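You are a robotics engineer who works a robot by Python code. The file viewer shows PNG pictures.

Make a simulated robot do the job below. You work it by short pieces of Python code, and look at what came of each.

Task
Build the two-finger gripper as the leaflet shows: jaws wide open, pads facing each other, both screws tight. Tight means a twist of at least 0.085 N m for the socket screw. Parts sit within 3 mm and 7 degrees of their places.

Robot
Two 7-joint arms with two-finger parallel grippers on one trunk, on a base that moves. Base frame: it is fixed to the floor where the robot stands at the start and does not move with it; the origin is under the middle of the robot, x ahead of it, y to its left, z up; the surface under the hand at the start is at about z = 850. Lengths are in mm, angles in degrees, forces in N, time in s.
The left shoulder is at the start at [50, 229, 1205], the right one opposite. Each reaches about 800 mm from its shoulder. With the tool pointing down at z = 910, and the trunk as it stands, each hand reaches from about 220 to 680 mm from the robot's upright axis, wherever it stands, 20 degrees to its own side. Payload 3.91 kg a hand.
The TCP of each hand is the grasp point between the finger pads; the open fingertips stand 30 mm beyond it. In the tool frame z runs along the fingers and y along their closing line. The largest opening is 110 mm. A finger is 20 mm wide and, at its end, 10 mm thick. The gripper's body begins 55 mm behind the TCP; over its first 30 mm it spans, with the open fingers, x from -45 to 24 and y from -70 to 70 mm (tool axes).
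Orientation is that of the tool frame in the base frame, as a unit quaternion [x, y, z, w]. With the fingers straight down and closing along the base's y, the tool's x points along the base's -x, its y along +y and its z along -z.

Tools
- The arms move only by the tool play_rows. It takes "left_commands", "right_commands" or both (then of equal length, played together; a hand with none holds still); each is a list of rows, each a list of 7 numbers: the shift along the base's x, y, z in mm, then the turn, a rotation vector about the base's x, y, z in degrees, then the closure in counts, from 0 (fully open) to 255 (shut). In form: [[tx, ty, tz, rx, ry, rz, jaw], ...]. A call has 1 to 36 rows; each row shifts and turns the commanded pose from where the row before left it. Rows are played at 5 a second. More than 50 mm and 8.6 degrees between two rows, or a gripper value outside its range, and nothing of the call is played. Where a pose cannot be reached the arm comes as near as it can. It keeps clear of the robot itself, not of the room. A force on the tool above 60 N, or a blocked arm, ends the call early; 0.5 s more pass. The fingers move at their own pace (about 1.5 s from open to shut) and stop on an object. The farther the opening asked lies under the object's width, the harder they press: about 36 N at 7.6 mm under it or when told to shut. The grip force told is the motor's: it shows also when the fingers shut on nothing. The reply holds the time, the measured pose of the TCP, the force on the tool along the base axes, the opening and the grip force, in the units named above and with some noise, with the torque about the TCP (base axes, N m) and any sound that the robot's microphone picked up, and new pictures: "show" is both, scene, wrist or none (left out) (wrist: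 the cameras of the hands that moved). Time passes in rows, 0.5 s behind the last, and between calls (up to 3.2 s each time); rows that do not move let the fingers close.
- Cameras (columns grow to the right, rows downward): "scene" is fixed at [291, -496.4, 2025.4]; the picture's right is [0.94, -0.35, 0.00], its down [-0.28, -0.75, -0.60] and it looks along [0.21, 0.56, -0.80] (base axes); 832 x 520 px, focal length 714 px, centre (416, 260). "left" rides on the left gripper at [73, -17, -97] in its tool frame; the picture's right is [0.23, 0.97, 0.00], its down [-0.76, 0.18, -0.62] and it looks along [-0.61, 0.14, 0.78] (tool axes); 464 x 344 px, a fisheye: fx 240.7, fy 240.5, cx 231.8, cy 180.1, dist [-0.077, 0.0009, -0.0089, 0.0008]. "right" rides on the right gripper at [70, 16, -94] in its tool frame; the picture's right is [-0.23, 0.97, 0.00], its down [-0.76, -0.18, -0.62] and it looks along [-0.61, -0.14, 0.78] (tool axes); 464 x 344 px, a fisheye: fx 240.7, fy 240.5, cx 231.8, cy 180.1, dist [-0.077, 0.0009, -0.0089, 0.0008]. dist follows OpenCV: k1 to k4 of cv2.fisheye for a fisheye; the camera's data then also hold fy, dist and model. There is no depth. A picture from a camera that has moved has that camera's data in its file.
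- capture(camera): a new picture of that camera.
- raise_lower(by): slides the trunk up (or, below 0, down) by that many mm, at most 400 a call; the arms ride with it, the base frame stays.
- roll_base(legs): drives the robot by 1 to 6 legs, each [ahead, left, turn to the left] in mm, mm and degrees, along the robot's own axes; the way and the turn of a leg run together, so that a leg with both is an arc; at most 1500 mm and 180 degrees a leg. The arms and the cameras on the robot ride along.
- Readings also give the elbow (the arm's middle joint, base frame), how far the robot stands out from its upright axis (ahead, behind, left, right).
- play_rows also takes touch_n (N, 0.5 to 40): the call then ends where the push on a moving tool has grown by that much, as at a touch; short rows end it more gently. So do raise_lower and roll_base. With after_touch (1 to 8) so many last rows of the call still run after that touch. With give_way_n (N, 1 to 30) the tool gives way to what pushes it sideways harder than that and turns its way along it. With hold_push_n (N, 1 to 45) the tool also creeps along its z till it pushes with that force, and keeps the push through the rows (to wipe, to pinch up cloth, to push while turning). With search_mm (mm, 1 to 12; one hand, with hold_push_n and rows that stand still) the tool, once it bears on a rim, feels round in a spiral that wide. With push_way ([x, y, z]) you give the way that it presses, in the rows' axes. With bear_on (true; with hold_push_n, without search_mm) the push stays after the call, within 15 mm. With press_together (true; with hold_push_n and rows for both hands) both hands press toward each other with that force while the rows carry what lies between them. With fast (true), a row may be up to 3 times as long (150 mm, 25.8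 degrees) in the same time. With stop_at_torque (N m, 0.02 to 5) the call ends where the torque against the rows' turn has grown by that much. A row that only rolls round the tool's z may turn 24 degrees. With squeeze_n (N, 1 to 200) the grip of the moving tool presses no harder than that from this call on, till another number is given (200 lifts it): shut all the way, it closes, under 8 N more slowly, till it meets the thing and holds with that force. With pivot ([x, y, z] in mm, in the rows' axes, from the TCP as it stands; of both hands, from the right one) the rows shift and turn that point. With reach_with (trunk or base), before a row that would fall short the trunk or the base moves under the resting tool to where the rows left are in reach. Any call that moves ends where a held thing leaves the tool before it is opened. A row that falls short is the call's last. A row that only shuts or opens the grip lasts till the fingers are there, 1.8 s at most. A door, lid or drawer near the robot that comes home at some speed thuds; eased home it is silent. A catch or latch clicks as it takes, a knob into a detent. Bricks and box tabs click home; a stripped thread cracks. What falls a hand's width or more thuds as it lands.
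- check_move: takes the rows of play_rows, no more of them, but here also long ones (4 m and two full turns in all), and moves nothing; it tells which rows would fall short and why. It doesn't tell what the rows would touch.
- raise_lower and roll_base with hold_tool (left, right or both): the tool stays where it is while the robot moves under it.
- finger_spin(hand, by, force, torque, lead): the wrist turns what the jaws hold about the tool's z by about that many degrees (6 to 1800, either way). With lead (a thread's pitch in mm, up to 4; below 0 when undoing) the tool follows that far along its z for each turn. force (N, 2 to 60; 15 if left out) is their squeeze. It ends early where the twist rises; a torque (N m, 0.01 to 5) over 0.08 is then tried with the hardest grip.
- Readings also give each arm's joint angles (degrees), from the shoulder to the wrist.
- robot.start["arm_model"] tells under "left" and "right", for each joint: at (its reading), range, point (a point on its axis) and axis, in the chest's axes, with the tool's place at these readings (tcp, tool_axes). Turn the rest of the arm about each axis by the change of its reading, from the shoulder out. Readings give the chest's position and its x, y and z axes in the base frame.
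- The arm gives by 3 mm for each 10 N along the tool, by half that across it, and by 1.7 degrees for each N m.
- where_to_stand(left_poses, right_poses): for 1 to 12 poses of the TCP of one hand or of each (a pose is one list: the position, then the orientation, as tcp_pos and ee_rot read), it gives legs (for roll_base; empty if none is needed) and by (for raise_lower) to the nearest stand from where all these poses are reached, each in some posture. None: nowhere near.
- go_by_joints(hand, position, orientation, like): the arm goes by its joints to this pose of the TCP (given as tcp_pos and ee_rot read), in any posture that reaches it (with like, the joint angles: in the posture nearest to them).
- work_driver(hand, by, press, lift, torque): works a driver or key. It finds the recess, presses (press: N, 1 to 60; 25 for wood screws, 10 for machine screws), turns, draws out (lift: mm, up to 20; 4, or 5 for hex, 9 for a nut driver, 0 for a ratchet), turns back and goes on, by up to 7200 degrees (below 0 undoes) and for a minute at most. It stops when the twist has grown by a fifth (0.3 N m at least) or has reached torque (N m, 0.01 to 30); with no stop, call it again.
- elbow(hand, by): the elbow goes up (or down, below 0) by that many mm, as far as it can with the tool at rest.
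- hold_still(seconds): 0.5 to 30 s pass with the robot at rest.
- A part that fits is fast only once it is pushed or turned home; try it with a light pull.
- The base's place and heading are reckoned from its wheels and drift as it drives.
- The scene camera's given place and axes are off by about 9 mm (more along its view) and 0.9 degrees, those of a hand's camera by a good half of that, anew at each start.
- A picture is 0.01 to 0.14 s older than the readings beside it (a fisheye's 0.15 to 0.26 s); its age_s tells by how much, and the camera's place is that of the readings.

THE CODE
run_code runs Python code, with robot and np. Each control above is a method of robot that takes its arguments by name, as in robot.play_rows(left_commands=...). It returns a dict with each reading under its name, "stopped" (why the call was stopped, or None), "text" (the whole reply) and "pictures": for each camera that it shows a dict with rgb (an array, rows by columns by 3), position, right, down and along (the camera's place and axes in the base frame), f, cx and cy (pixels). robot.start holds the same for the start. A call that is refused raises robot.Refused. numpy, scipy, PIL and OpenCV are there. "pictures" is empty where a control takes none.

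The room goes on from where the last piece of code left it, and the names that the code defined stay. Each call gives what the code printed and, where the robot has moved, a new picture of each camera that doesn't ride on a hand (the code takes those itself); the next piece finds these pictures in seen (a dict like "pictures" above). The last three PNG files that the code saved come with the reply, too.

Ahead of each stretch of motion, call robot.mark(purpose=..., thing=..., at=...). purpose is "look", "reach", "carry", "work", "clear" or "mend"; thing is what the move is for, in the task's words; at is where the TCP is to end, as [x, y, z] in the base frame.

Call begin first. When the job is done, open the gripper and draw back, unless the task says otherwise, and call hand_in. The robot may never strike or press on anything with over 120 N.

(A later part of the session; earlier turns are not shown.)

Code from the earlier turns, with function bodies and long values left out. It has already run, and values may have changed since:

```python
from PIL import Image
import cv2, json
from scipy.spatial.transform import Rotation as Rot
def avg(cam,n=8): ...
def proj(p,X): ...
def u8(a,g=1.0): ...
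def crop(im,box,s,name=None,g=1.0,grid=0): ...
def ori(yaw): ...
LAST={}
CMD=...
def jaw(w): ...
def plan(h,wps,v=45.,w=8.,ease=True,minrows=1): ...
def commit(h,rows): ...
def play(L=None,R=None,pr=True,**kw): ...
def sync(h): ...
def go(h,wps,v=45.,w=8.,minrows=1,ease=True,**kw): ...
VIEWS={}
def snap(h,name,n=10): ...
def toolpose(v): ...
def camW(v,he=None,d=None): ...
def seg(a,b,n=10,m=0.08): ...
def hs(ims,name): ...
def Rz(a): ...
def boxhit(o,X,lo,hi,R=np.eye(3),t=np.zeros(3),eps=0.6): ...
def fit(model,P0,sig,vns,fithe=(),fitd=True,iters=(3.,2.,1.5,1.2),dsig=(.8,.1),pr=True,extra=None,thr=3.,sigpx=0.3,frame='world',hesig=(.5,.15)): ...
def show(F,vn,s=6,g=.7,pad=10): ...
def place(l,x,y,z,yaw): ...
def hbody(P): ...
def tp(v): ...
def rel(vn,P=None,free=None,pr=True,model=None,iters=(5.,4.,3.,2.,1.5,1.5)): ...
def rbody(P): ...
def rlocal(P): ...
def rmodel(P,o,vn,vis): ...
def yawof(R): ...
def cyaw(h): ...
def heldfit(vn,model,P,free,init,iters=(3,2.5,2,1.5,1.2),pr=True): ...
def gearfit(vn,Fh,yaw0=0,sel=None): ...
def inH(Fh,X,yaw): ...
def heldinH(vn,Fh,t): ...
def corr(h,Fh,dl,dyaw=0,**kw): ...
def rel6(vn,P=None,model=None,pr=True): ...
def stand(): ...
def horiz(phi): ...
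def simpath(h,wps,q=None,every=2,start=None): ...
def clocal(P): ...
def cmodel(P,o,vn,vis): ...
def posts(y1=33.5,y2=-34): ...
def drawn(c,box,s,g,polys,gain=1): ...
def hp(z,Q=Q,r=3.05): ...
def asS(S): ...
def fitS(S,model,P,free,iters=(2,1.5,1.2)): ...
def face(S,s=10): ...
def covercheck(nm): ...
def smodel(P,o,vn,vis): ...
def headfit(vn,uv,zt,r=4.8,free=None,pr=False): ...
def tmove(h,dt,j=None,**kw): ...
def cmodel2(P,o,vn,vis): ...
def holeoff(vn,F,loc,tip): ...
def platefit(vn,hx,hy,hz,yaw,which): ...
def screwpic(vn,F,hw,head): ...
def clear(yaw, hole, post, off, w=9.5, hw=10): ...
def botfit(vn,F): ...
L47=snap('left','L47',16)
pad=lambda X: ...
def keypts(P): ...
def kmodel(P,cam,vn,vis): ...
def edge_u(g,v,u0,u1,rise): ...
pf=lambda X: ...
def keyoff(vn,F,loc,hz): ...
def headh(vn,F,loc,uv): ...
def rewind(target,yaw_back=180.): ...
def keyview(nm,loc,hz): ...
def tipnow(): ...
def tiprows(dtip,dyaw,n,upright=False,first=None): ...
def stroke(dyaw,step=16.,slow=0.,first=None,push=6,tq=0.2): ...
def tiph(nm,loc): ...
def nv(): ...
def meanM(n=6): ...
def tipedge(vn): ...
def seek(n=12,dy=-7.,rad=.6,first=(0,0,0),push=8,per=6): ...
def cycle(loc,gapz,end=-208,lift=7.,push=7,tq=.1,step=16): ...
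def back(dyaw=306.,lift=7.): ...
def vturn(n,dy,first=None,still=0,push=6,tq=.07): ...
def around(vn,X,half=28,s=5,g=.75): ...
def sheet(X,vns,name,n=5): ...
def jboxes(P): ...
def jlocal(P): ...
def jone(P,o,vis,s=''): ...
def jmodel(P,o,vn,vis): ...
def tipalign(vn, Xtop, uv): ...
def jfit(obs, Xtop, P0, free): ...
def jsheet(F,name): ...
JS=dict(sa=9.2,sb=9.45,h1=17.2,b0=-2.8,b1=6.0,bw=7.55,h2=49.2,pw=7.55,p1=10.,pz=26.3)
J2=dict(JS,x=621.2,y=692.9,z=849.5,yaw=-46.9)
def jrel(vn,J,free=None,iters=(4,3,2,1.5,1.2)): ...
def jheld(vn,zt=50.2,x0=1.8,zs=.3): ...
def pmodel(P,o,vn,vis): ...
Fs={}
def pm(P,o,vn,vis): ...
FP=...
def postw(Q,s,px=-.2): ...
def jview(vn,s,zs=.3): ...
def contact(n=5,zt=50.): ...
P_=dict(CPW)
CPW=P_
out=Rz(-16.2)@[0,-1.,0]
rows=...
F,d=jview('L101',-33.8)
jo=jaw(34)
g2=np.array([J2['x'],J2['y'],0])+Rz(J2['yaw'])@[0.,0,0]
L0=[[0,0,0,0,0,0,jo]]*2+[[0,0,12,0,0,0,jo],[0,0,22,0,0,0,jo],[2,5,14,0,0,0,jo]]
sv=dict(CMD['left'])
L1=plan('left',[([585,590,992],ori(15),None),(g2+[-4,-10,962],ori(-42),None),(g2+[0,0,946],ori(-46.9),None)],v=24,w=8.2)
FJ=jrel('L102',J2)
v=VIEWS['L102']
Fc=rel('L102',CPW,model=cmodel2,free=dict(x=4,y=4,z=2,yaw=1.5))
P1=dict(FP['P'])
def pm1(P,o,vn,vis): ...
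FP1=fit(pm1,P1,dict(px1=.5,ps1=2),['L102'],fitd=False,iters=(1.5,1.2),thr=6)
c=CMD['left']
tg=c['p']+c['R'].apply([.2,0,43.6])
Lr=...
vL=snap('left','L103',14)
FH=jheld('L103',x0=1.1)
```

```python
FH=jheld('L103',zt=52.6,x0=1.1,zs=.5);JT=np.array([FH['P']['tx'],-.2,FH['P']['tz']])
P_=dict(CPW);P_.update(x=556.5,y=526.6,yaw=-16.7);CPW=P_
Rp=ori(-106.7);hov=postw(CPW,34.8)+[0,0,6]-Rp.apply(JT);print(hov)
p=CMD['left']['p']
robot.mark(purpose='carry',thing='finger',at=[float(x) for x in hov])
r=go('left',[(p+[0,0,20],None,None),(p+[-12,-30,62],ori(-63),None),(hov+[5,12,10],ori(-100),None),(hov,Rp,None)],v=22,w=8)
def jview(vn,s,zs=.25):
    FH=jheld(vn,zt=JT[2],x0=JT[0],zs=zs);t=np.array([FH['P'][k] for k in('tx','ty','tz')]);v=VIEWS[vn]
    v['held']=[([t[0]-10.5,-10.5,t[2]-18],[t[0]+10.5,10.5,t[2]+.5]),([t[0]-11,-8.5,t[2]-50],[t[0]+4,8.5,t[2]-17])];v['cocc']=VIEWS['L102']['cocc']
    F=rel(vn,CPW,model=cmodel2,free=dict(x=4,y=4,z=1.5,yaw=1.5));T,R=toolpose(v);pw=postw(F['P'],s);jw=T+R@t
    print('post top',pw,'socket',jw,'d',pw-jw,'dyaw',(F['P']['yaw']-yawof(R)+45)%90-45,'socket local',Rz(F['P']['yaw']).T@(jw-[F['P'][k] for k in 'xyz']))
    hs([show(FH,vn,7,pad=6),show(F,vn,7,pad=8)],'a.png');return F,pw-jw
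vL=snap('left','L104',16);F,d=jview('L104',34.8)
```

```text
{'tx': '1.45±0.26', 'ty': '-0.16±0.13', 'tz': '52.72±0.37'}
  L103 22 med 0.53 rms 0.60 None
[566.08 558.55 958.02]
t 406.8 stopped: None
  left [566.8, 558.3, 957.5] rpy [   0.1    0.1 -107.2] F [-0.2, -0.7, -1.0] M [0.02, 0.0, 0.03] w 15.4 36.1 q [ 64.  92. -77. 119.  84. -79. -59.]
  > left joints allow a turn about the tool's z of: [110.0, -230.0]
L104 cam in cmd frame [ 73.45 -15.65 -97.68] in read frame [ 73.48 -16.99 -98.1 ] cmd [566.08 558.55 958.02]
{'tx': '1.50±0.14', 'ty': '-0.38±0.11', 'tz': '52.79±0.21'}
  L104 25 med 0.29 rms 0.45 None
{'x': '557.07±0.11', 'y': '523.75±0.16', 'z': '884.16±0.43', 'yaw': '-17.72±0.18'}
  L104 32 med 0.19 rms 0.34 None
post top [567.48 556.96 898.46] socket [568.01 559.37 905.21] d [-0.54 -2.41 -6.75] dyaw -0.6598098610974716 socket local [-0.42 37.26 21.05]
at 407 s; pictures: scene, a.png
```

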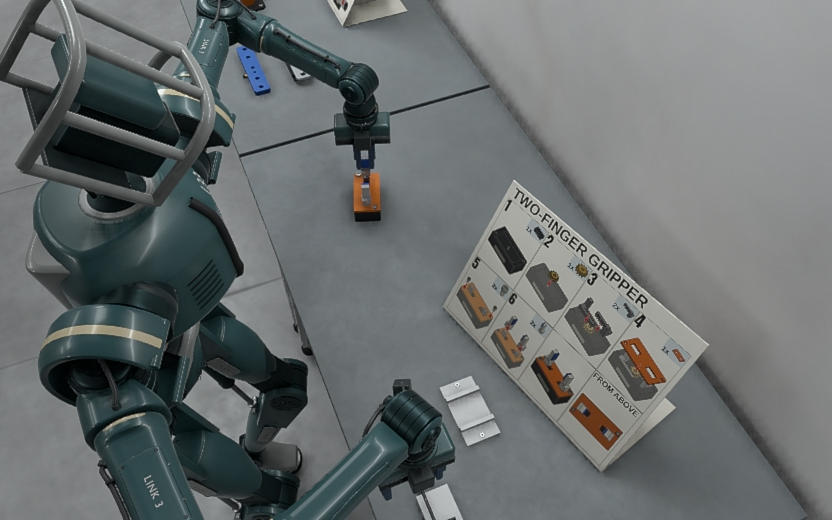

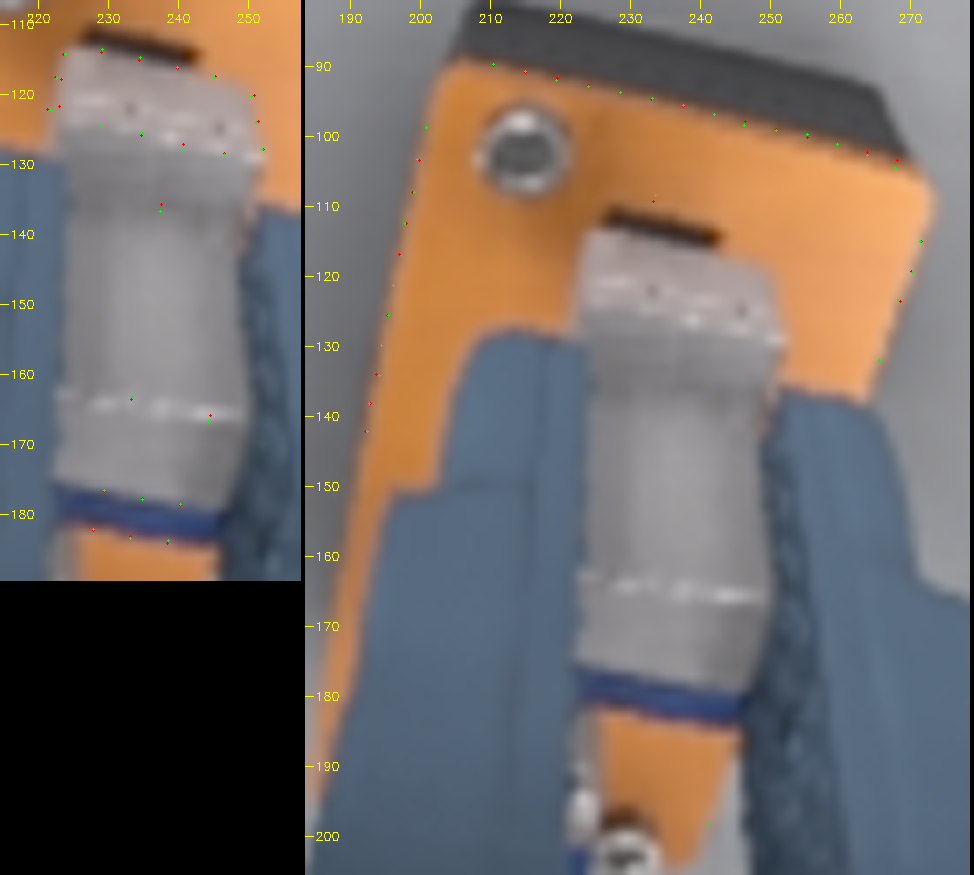

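```python
def cmodel3(P,o,vn,vis):
    R=Rz(P['yaw']);t=np.array([P['x'],P['y'],P['z']]);ol=(o-np.array([CPW['x'],CPW['y'],885]))@Rz(CPW['yaw']);a,b=P['a'],P['b'];l=[]
    for s in(-1,1):
        z=-4. if ol[1]*s>a else 0.;l.append(seg([-b,s*a,z],[b,s*a,z],14,.1))
        z=-4. if ol[0]*s>b else 0.;l.append(seg([s*b,-a,z],[s*b,a,z],26,.05))
        for y in(P['s0'],P['s1']): l.append(seg([-P['sx'],s*y,0],[P['sx'],s*y,0],6,.15))
        for x in(-1,1): l.append(seg([x*P['sx'],s*P['s0'],0],[x*P['sx'],s*P['s1'],0],6,.1))
    X,D=place(l,*t,P['yaw'])
    if not vis: return X,D
    bx=[([-7,28,-3],[7,42,16.]),([-7,-42,-3],[7,-28,16.])]+VIEWS[vn].get('cocc',[])
    return X,D,~np.any([boxhit(o,X,lo,hi,R,t,.05) for lo,hi in bx],0)
cm2=cmodel2;cmodel2=cmodel3
F,d=jview('L104',34.8)
for vn in ('L97','L98','L99','L100','L101'):
    v=VIEWS[vn];Fq=rel(vn,CPW,model=cmodel3,free=dict(x=4,y=4,z=1.5,yaw=1.5),pr=False);T,R=toolpose(v)
    print(vn,Rz(Fq['P']['yaw']).T@(T+R@[.95,-.25,50.15]-[Fq['P'][k] for k in 'xyz']),[round(float(Fq['P'][k]),1) for k in('x','y','z','yaw')])
v=VIEWS['L102'];Fc=rel('L102',CPW,model=cmodel3,free=dict(x=4,y=4,z=2,yaw=1.5));Fs['L102']=Fc['P']
FP1=fit(pm1,P1,dict(px1=.5,ps1=2),['L102'],fitd=False,iters=(1.5,1.2),thr=6)
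hs([show(Fc,'L102',8,pad=6),show(FP1,'L102',16,pad=6)],'b.png')
```

```text
{'tx': '1.50±0.14', 'ty': '-0.38±0.11', 'tz': '52.79±0.21'}
  L104 25 med 0.29 rms 0.45 None
{'x': '556.57±0.09', 'y': '522.47±0.15', 'z': '884.23±0.36', 'yaw': '-17.84±0.14'}
  L104 40 med 0.11 rms 0.30 None
post top [567.04 555.66 898.53] socket [568.01 559.37 905.21] d [-0.97 -3.71 -6.68] dyaw -0.7762837413064574 socket local [-0.41 38.63 20.98]
L97 [  0.68 -34.37  19.  ] [556.9, 525.5, 883.9, -16.7]
L98 [ -0.12 -33.25  14.  ] [556.7, 526.8, 885.1, -16.4]
L99 [ -0.38 -33.05   4.48] [555.8, 526.0, 885.8, -16.2]
L100 [ -0.31 -33.14   4.67] [557.1, 526.6, 884.8, -16.5]
L101 [ -0.17 -36.14   5.11] [556.1, 526.5, 884.9, -16.9]
{'x': '558.43±0.07', 'y': '525.80±0.39', 'z': '885.07±0.38', 'yaw': '-17.12±0.13'}
  L102 67 med 0.11 rms 0.32 None
{'px1': '-0.37±0.11', 'ps1': '33.27±0.22'}
  L102 16 med 0.13 rms 0.30 None
at 407 s; pictures: a.png, b.png
```

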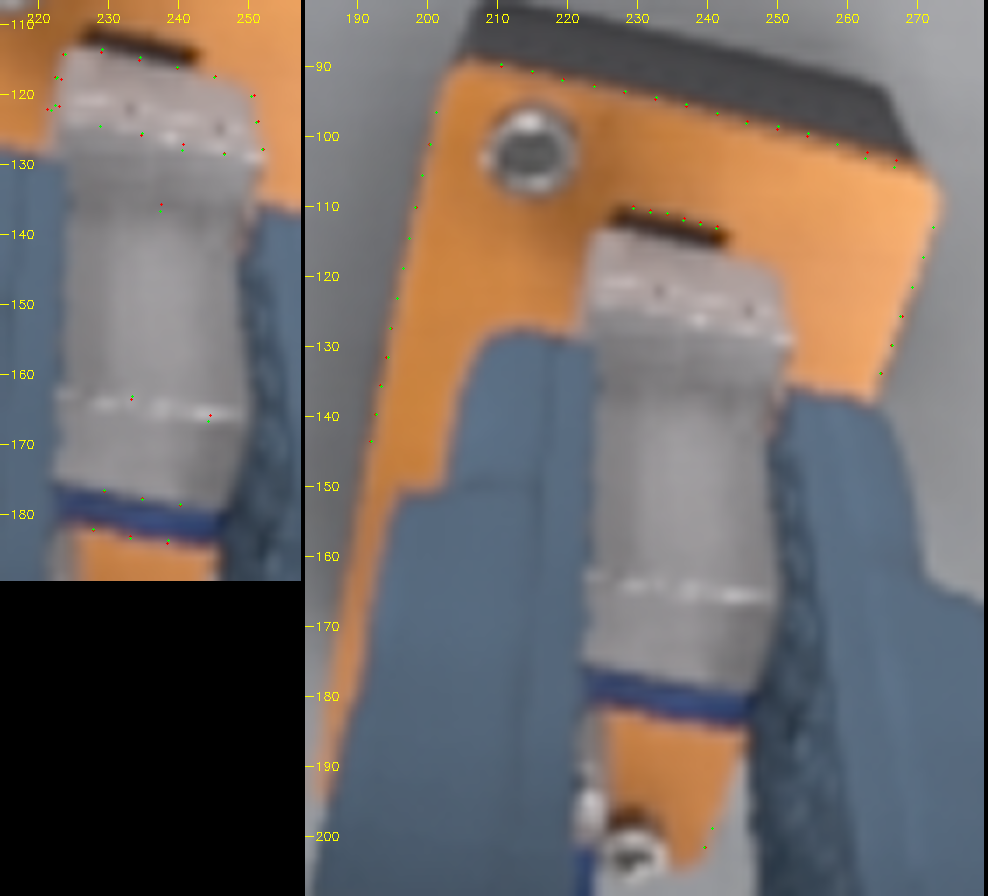

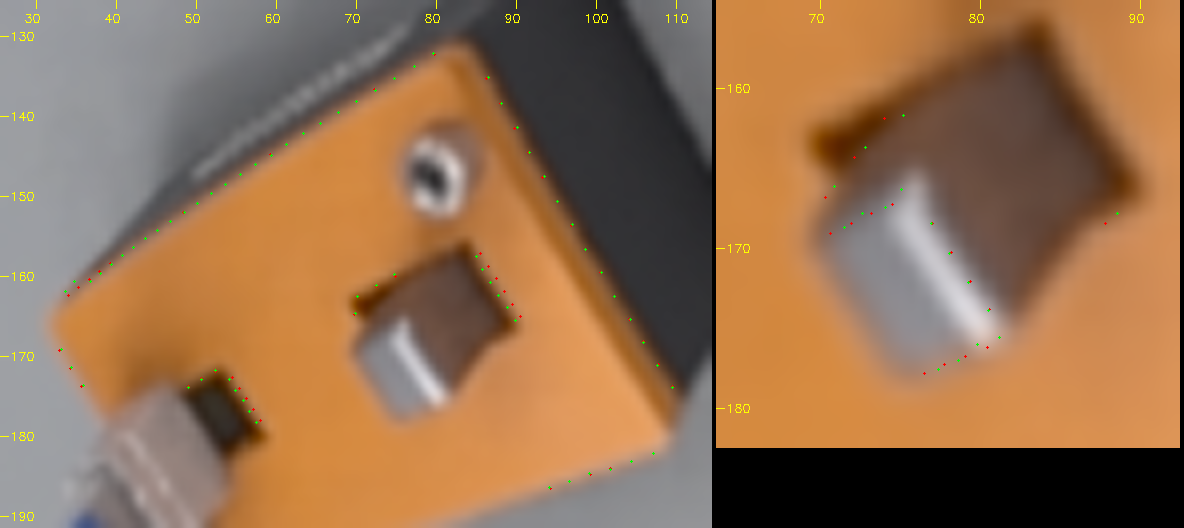

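```python
c=CMD['left'];tg=c['p']+[-1.0,-3.85,-4.]
robot.mark(purpose='carry',thing='finger',at=[float(x) for x in tg])
r=go('left',[(tg,Rot.from_euler('z',-.5,degrees=True)*c['R'],None)],minrows=2)
P_=dict(CPW);P_.update(x=556.6,y=523.5,yaw=-17.4);CPW=P_
vL=snap('left','L105',16);F,d=jview('L105',34.6)
```

```text
t 407.7 stopped: None
  left [565.0, 555.2, 954.4] rpy [   0.2    0.1 -107.6] F [0.3, -0.2, -0.8] M [0.02, 0.01, 0.01] w 15.4 35.6 q [ 64.  91. -77. 120.  84. -78. -58.]
  > left joints allow a turn about the tool's z of: [110.0, -230.0]
L105 cam in cmd frame [ 73.11 -16.12 -98.78] in read frame [ 72.75 -15.97 -98.32] cmd [565.08 554.7  954.02]
{'tx': '1.46±0.14', 'ty': '-0.34±0.11', 'tz': '52.83±0.21'}
  L105 25 med 0.22 rms 0.42 None
{'x': '557.00±0.14', 'y': '522.90±0.14', 'z': '886.57±0.41', 'yaw': '-16.95±0.22'}
  L105 37 med 0.19 rms 0.22 None
post top [566.89 556.06 900.87] socket [566.79 555.09 902.35] d [ 0.1   0.97 -1.47] dyaw 0.5474950767366522 socket local [-0.01 33.65 15.77]
at 408 s; pictures: scene, a.png
```

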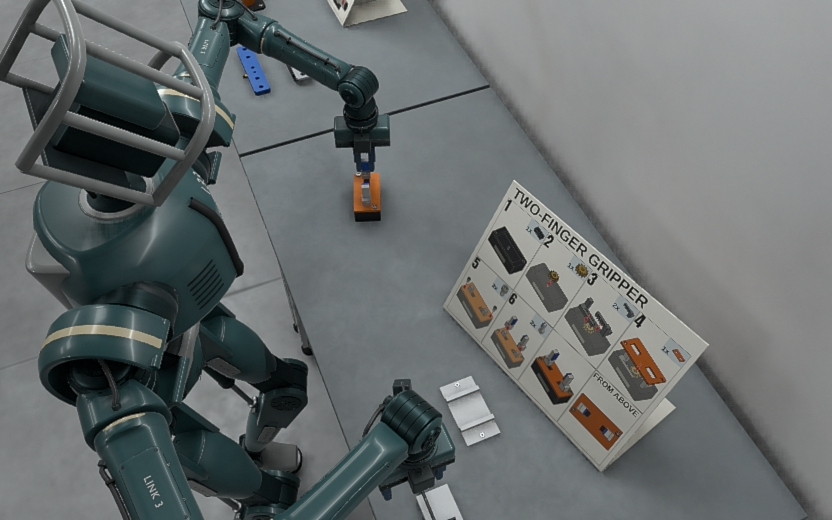

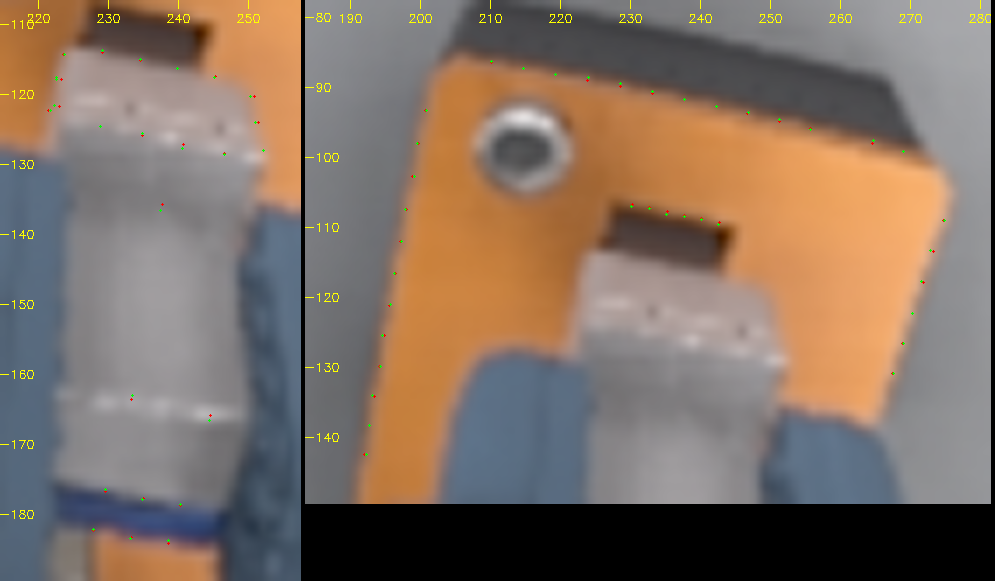

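```python
robot.mark(purpose='work',thing='finger',at=[565.2,555.2,942.5])
r=play(L=[[.1,.45,-1.5,0,0,.2,255]]+[[0,0,0,0,0,0,255]]*8,hold_push_n=14)
if LAST['left_tcp_pos'][2]>948: contact(zt=52.8)
vL=snap('left','L106',12);F,d=jview('L106',34.6)
```

```text
t 409.8 stopped: None
  left [565.7, 555.8, 942.6] rpy [   0.1    0.2 -107. ] F [-0.6, 0.8, 14.5] M [0.03, 0.25, -0.04] w 15.4 36.3 q [ 62.  90. -78. 119.  82. -76. -58.]
  > left joints allow a turn about the tool's z of: [110.0, -230.0]
  > heard: snap
L106 cam in cmd frame [ 73.43 -17.83 -97.11] in read frame [ 73.43 -17.83 -97.11] cmd [565.7 555.8 942.6]
{'tx': '1.21±0.14', 'ty': '-0.26±0.11', 'tz': '52.93±0.21'}
  L106 24 med 0.35 rms 0.43 None
{'x': '556.05±0.15', 'y': '524.13±0.14', 'z': '884.87±0.37', 'yaw': '-16.83±0.23'}
  L106 29 med 0.10 rms 0.16 None
post top [565.88 557.31 899.17] socket [566.   556.75 889.22] d [-0.11  0.56  9.95] dyaw 0.08801551196282276 socket local [ 0.07 34.1   4.35]
at 410 s; pictures: scene, a.png
```

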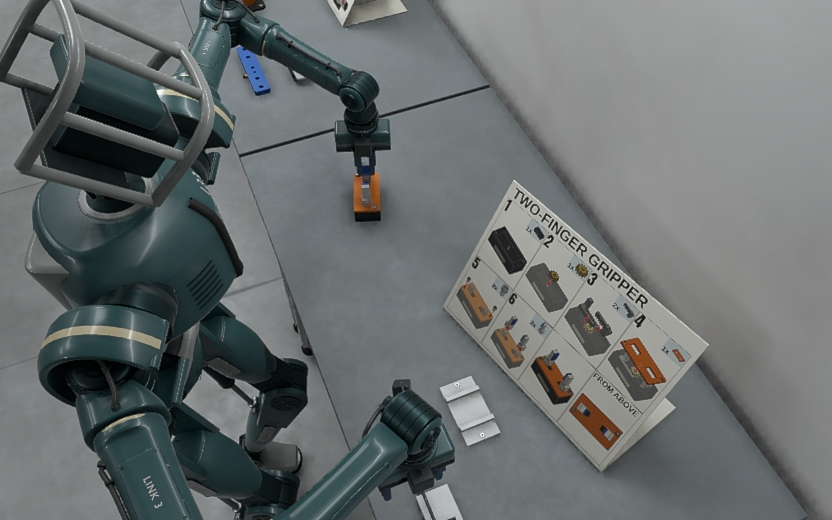

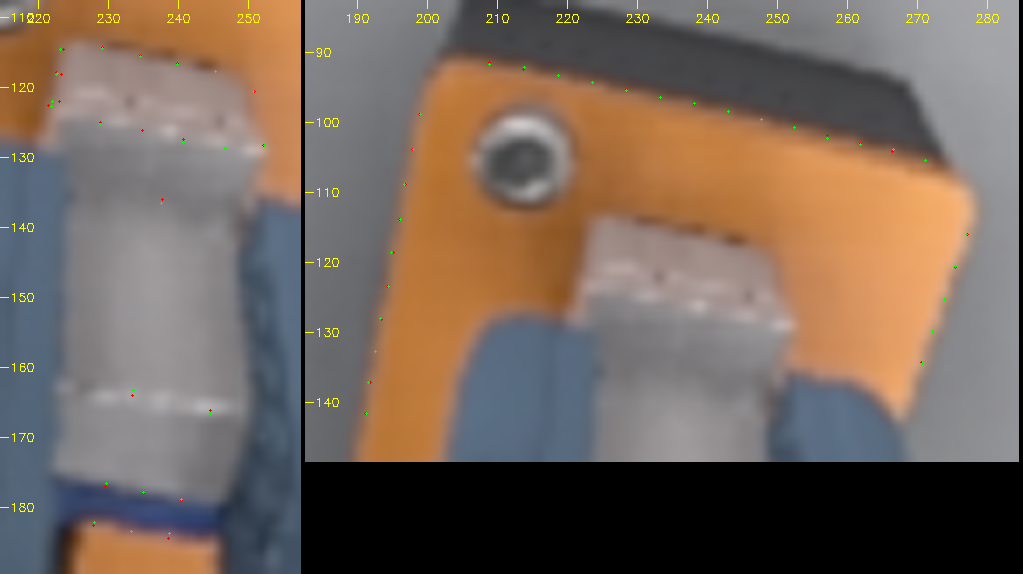

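```python
out=Rz(-16.9)@[0,1.,0]
robot.mark(purpose='work',thing='finger',at=[float(x) for x in np.array(LAST['left_tcp_pos'])+out*3])
rows=[[0,0,2.,0,0,0,255],[0,0,2.,0,0,0,255],[0,0,0,0,0,0,255],[0,0,0,0,0,0,255]]+[[*map(float,out*.9),0,0,0,255]]*4+[[0,0,0,0,0,0,255]]*2
r=play(L=rows,hold_push_n=1)
vL=snap('left','L107',12);F,d=jview('L107',36)
```

```text
t 412.0 stopped: None
  left [568.1, 557.9, 943.2] rpy [   0.1   -0.1 -107. ] F [0.3, -2.6, -0.2] M [-0.14, 0.04, -0.01] w 15.4 36.2 q [ 62.  91. -78. 118.  83. -76. -59.]
  > left joints allow a turn about the tool's z of: [110.0, -230.0]
L107 cam in cmd frame [ 71.74 -18.25 -97.31] in read frame [ 71.74 -18.25 -97.31] cmd [568.1 557.9 943.2]
{'tx': '1.40±0.14', 'ty': '-0.44±0.13', 'tz': '52.84±0.21'}
  L107 24 med 0.32 rms 0.48 None
{'x': '556.66±0.11', 'y': '522.24±0.15', 'z': '885.48±0.36', 'yaw': '-16.98±0.15'}
  L107 29 med 0.11 rms 0.18 None
post top [566.98 556.73 899.78] socket [567.41 557.11 890.25] d [-0.43 -0.38  9.53] dyaw -0.08506337929458141 socket local [ 0.1  36.49  4.77]
at 412 s; pictures: scene, a.png
```

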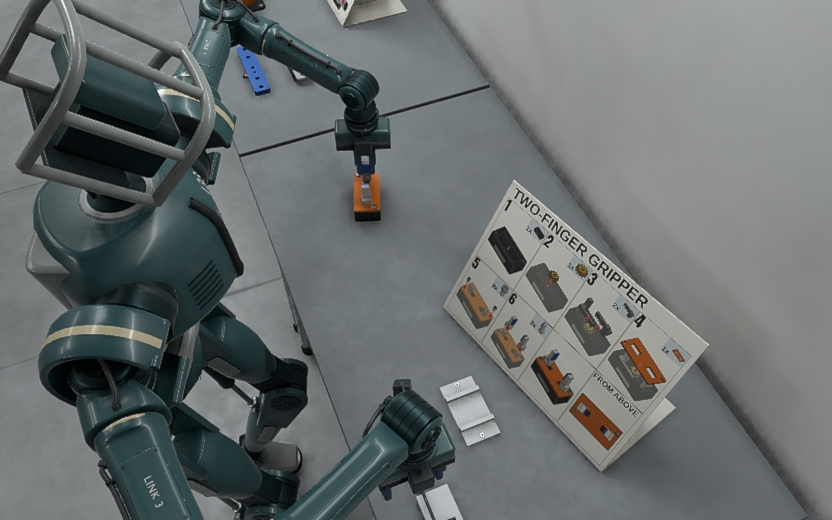

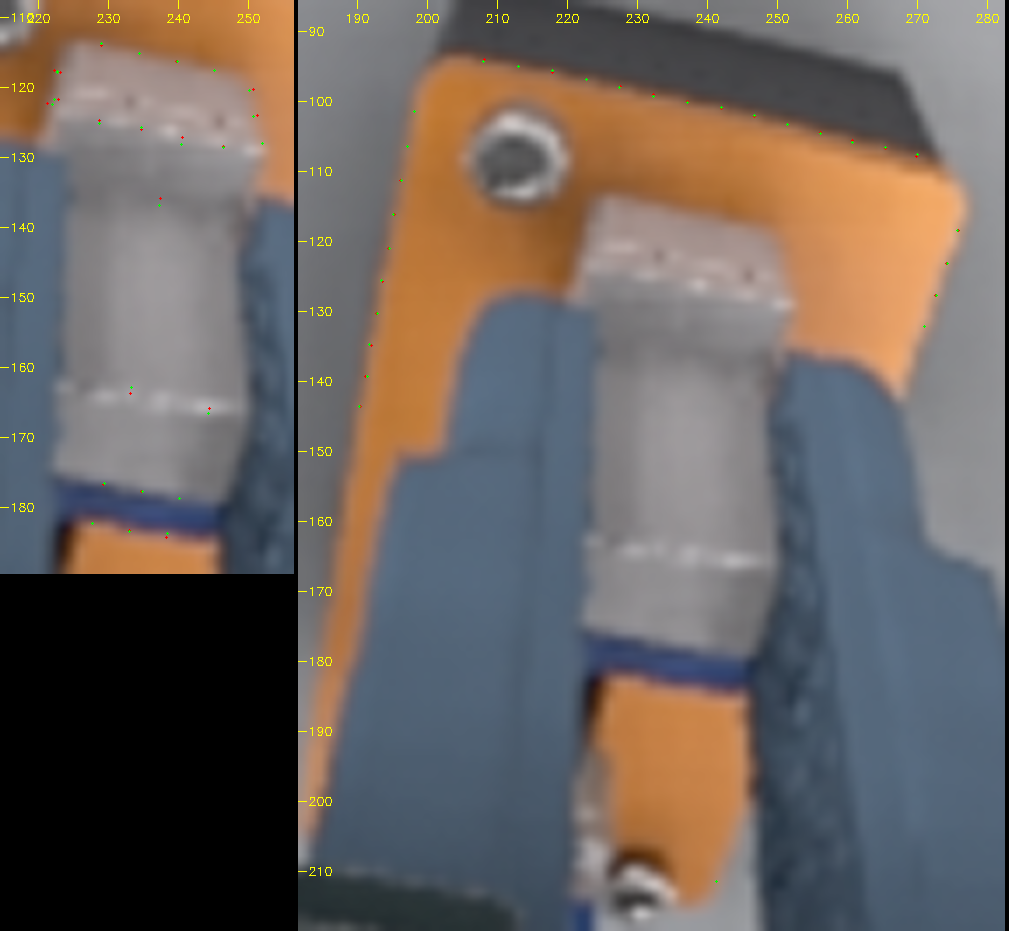

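```python
sync('left');p=CMD['left']['p'].copy();jo=jaw(36)
L0=[[0,0,0,0,0,0,jo]]*2+[[0,0,12,0,0,0,jo],[0,0,24,0,0,0,jo],[-3,0,18,0,0,0,jo]]
sv=dict(CMD['left']);commit('left',L0)
L1=plan('left',[([465,560,1015],None,jaw(70))],v=22);CMD['left'].update(sv)
robot.mark(purpose='clear',thing='finger',at=[465,560,1015])
r=play(L=L0+L1)
vL=snap('left','L108',20)
Image.fromarray(cv2.resize(u8(vL['rgb'],.8),None,fx=2,fy=2,interpolation=cv2.INTER_CUBIC)).save('b.png')
c=camW(vL);u,w=proj(c,np.array([556.6,523.5,895])).astype(int);print(u,w)
crop(vL,(max(u-60,0),max(w-70,0),min(u+60,464),w+70),7,'a.png',g=.75,grid=10);
```

```text
t 415.1 stopped: None
  left [463.9, 559.5, 1013.9] rpy [  -0.     0.3 -107. ] F [-0.9, -0.5, 0.0] M [0.0, 0.01, 0.01] w 69.4 0.0 q [ 67. 110. -71. 141.  92. -82. -54.]
  > left joints allow a turn about the tool's z of: [110.0, -220.0]
L108 cam in cmd frame [ 71.93 -18.31 -97.22] in read frame [ 73.4  -17.64 -97.78] cmd [ 465.  560. 1015.]
321 129
at 415 s; pictures: scene, b.png, a.png
```

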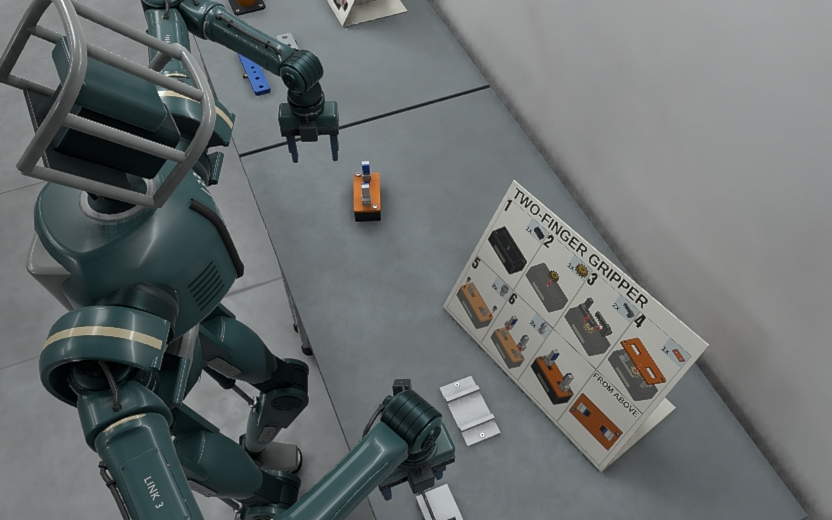

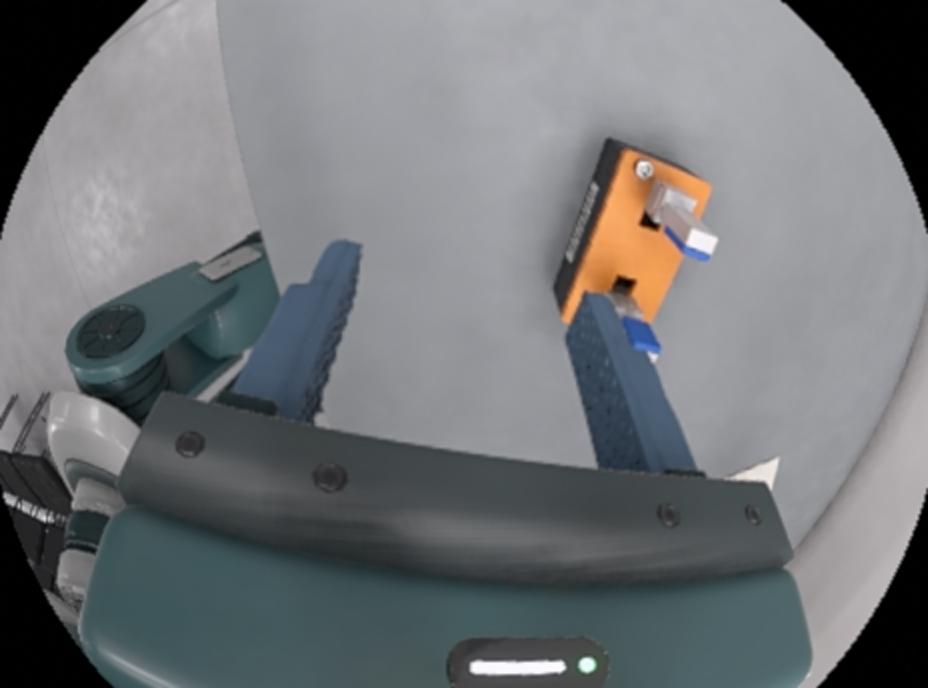

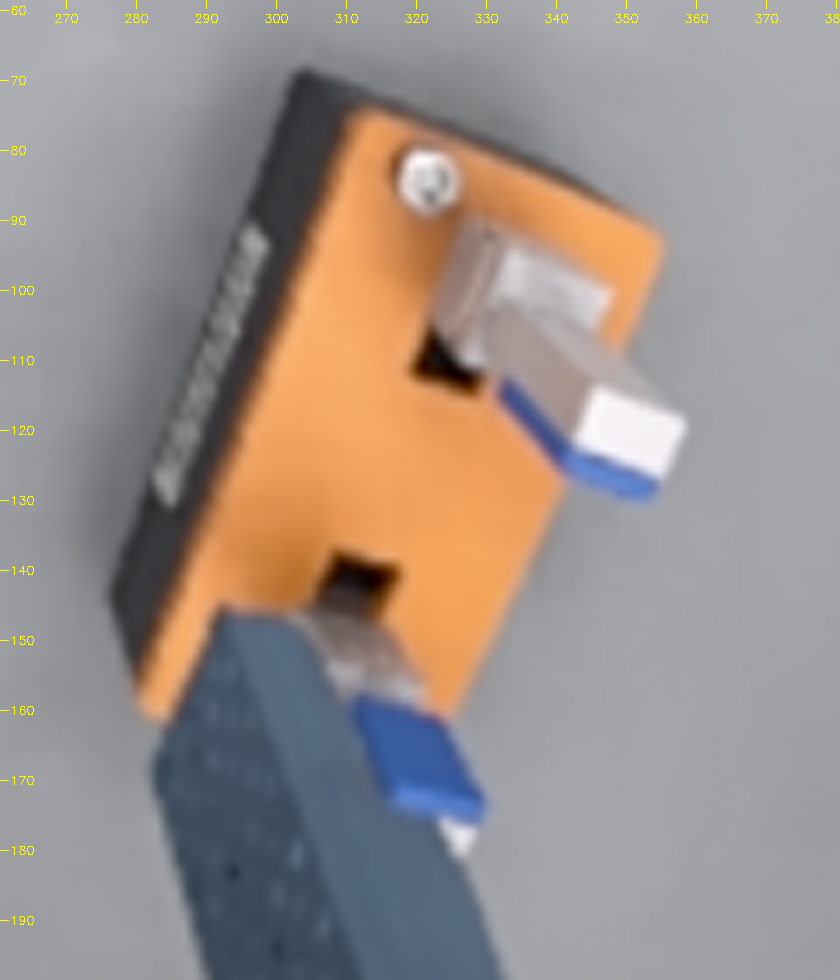

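```python
v=VIEWS['L108'];v['held']=[];v['cocc']=[([-10.5,-47,3],[10.5,-25,23]),([-8.5,-41,22],[8.5,-25,55]),([-10.5,25,3],[10.5,47,23]),([-8.5,25,22],[8.5,41,55])]
Fc=rel('L108',CPW,model=cmodel3,free=dict(x=4,y=4,z=2,yaw=1.5));Q=Fc['P'];t=np.array([Q[k] for k in 'xyz']);ims=[]
for s in(1,-1):
    def m(P,o,vn,vis):
        w=t+Rz(Q['yaw'])@[P['lx'],s*P['ly'],P['lz']];return jmodel(dict(JS,x=w[0],y=w[1],z=w[2],yaw=Q['yaw']-90*s+P['dw']),o,vn,vis)
    Fq=fit(m,dict(lx=0,ly=36,lz=4.6,dw=0),dict(lx=1,ly=2,lz=.4,dw=2),['L108'],fitd=False,iters=(2,1.5,1.2),thr=5);ims.append(show(Fq,'L108',9,pad=6))
hs(ims,'a.png')
S=avg('scene',12);hs([crop(S,(335,145,400,235),8,g=.8),crop(S,(470,290,650,470),4,g=.8)],'b.png')
Image.fromarray(np.vstack([u8(robot.start['pictures']['scene']['rgb']),u8(S['rgb'])])).save('c.png')
```

```text
{'x': '557.52±0.22', 'y': '521.76±0.18', 'z': '882.71±0.49', 'yaw': '-17.08±0.14'}
  L108 75 med 0.20 rms 0.33 None
{'lx': '-0.89±0.22', 'ly': '36.03±0.10', 'lz': '4.99±0.35', 'dw': '0.94±0.50'}
  L108 84 med 0.19 rms 0.31 None
{'lx': '-1.61±0.35', 'ly': '34.99±0.24', 'lz': '4.44±0.39', 'dw': '-0.32±1.61'}
  L108 20 med 0.25 rms 0.40 None
at 415 s; pictures: a.png, b.png, c.png
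```

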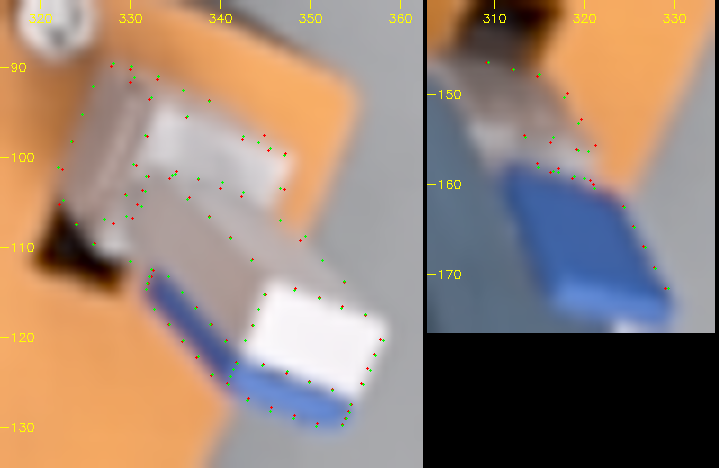

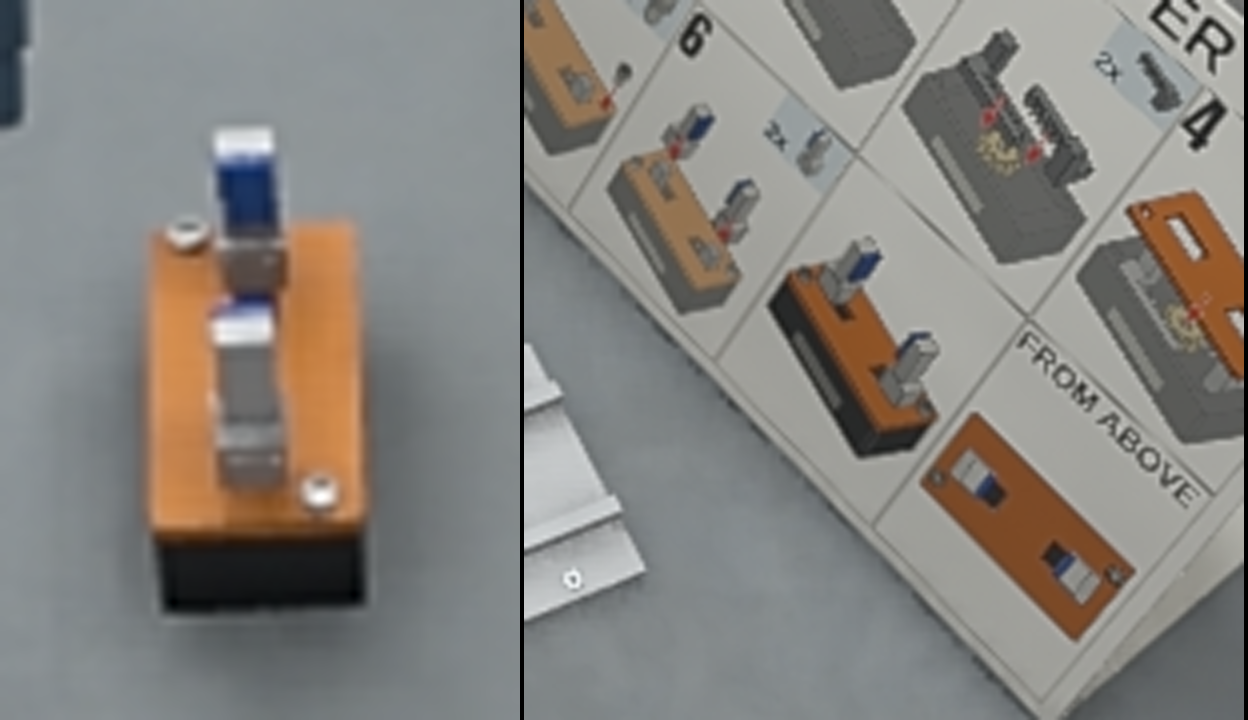

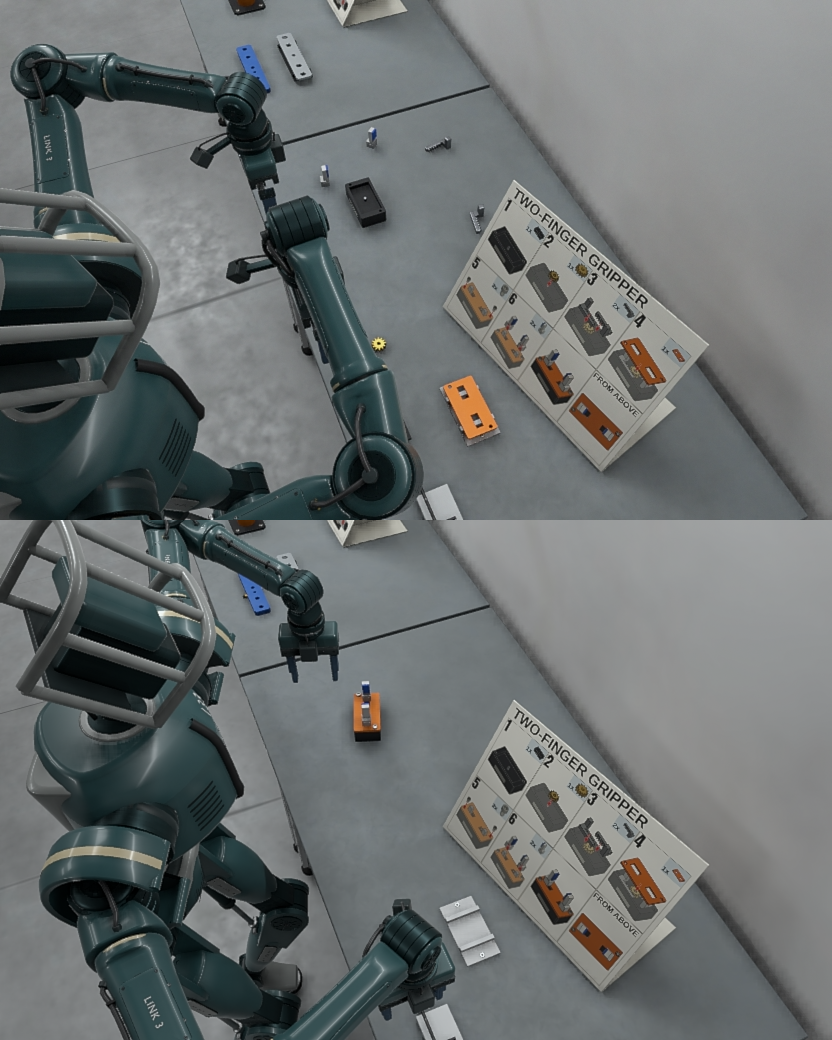

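Request:
hand_in()

```text
Handed in.
```

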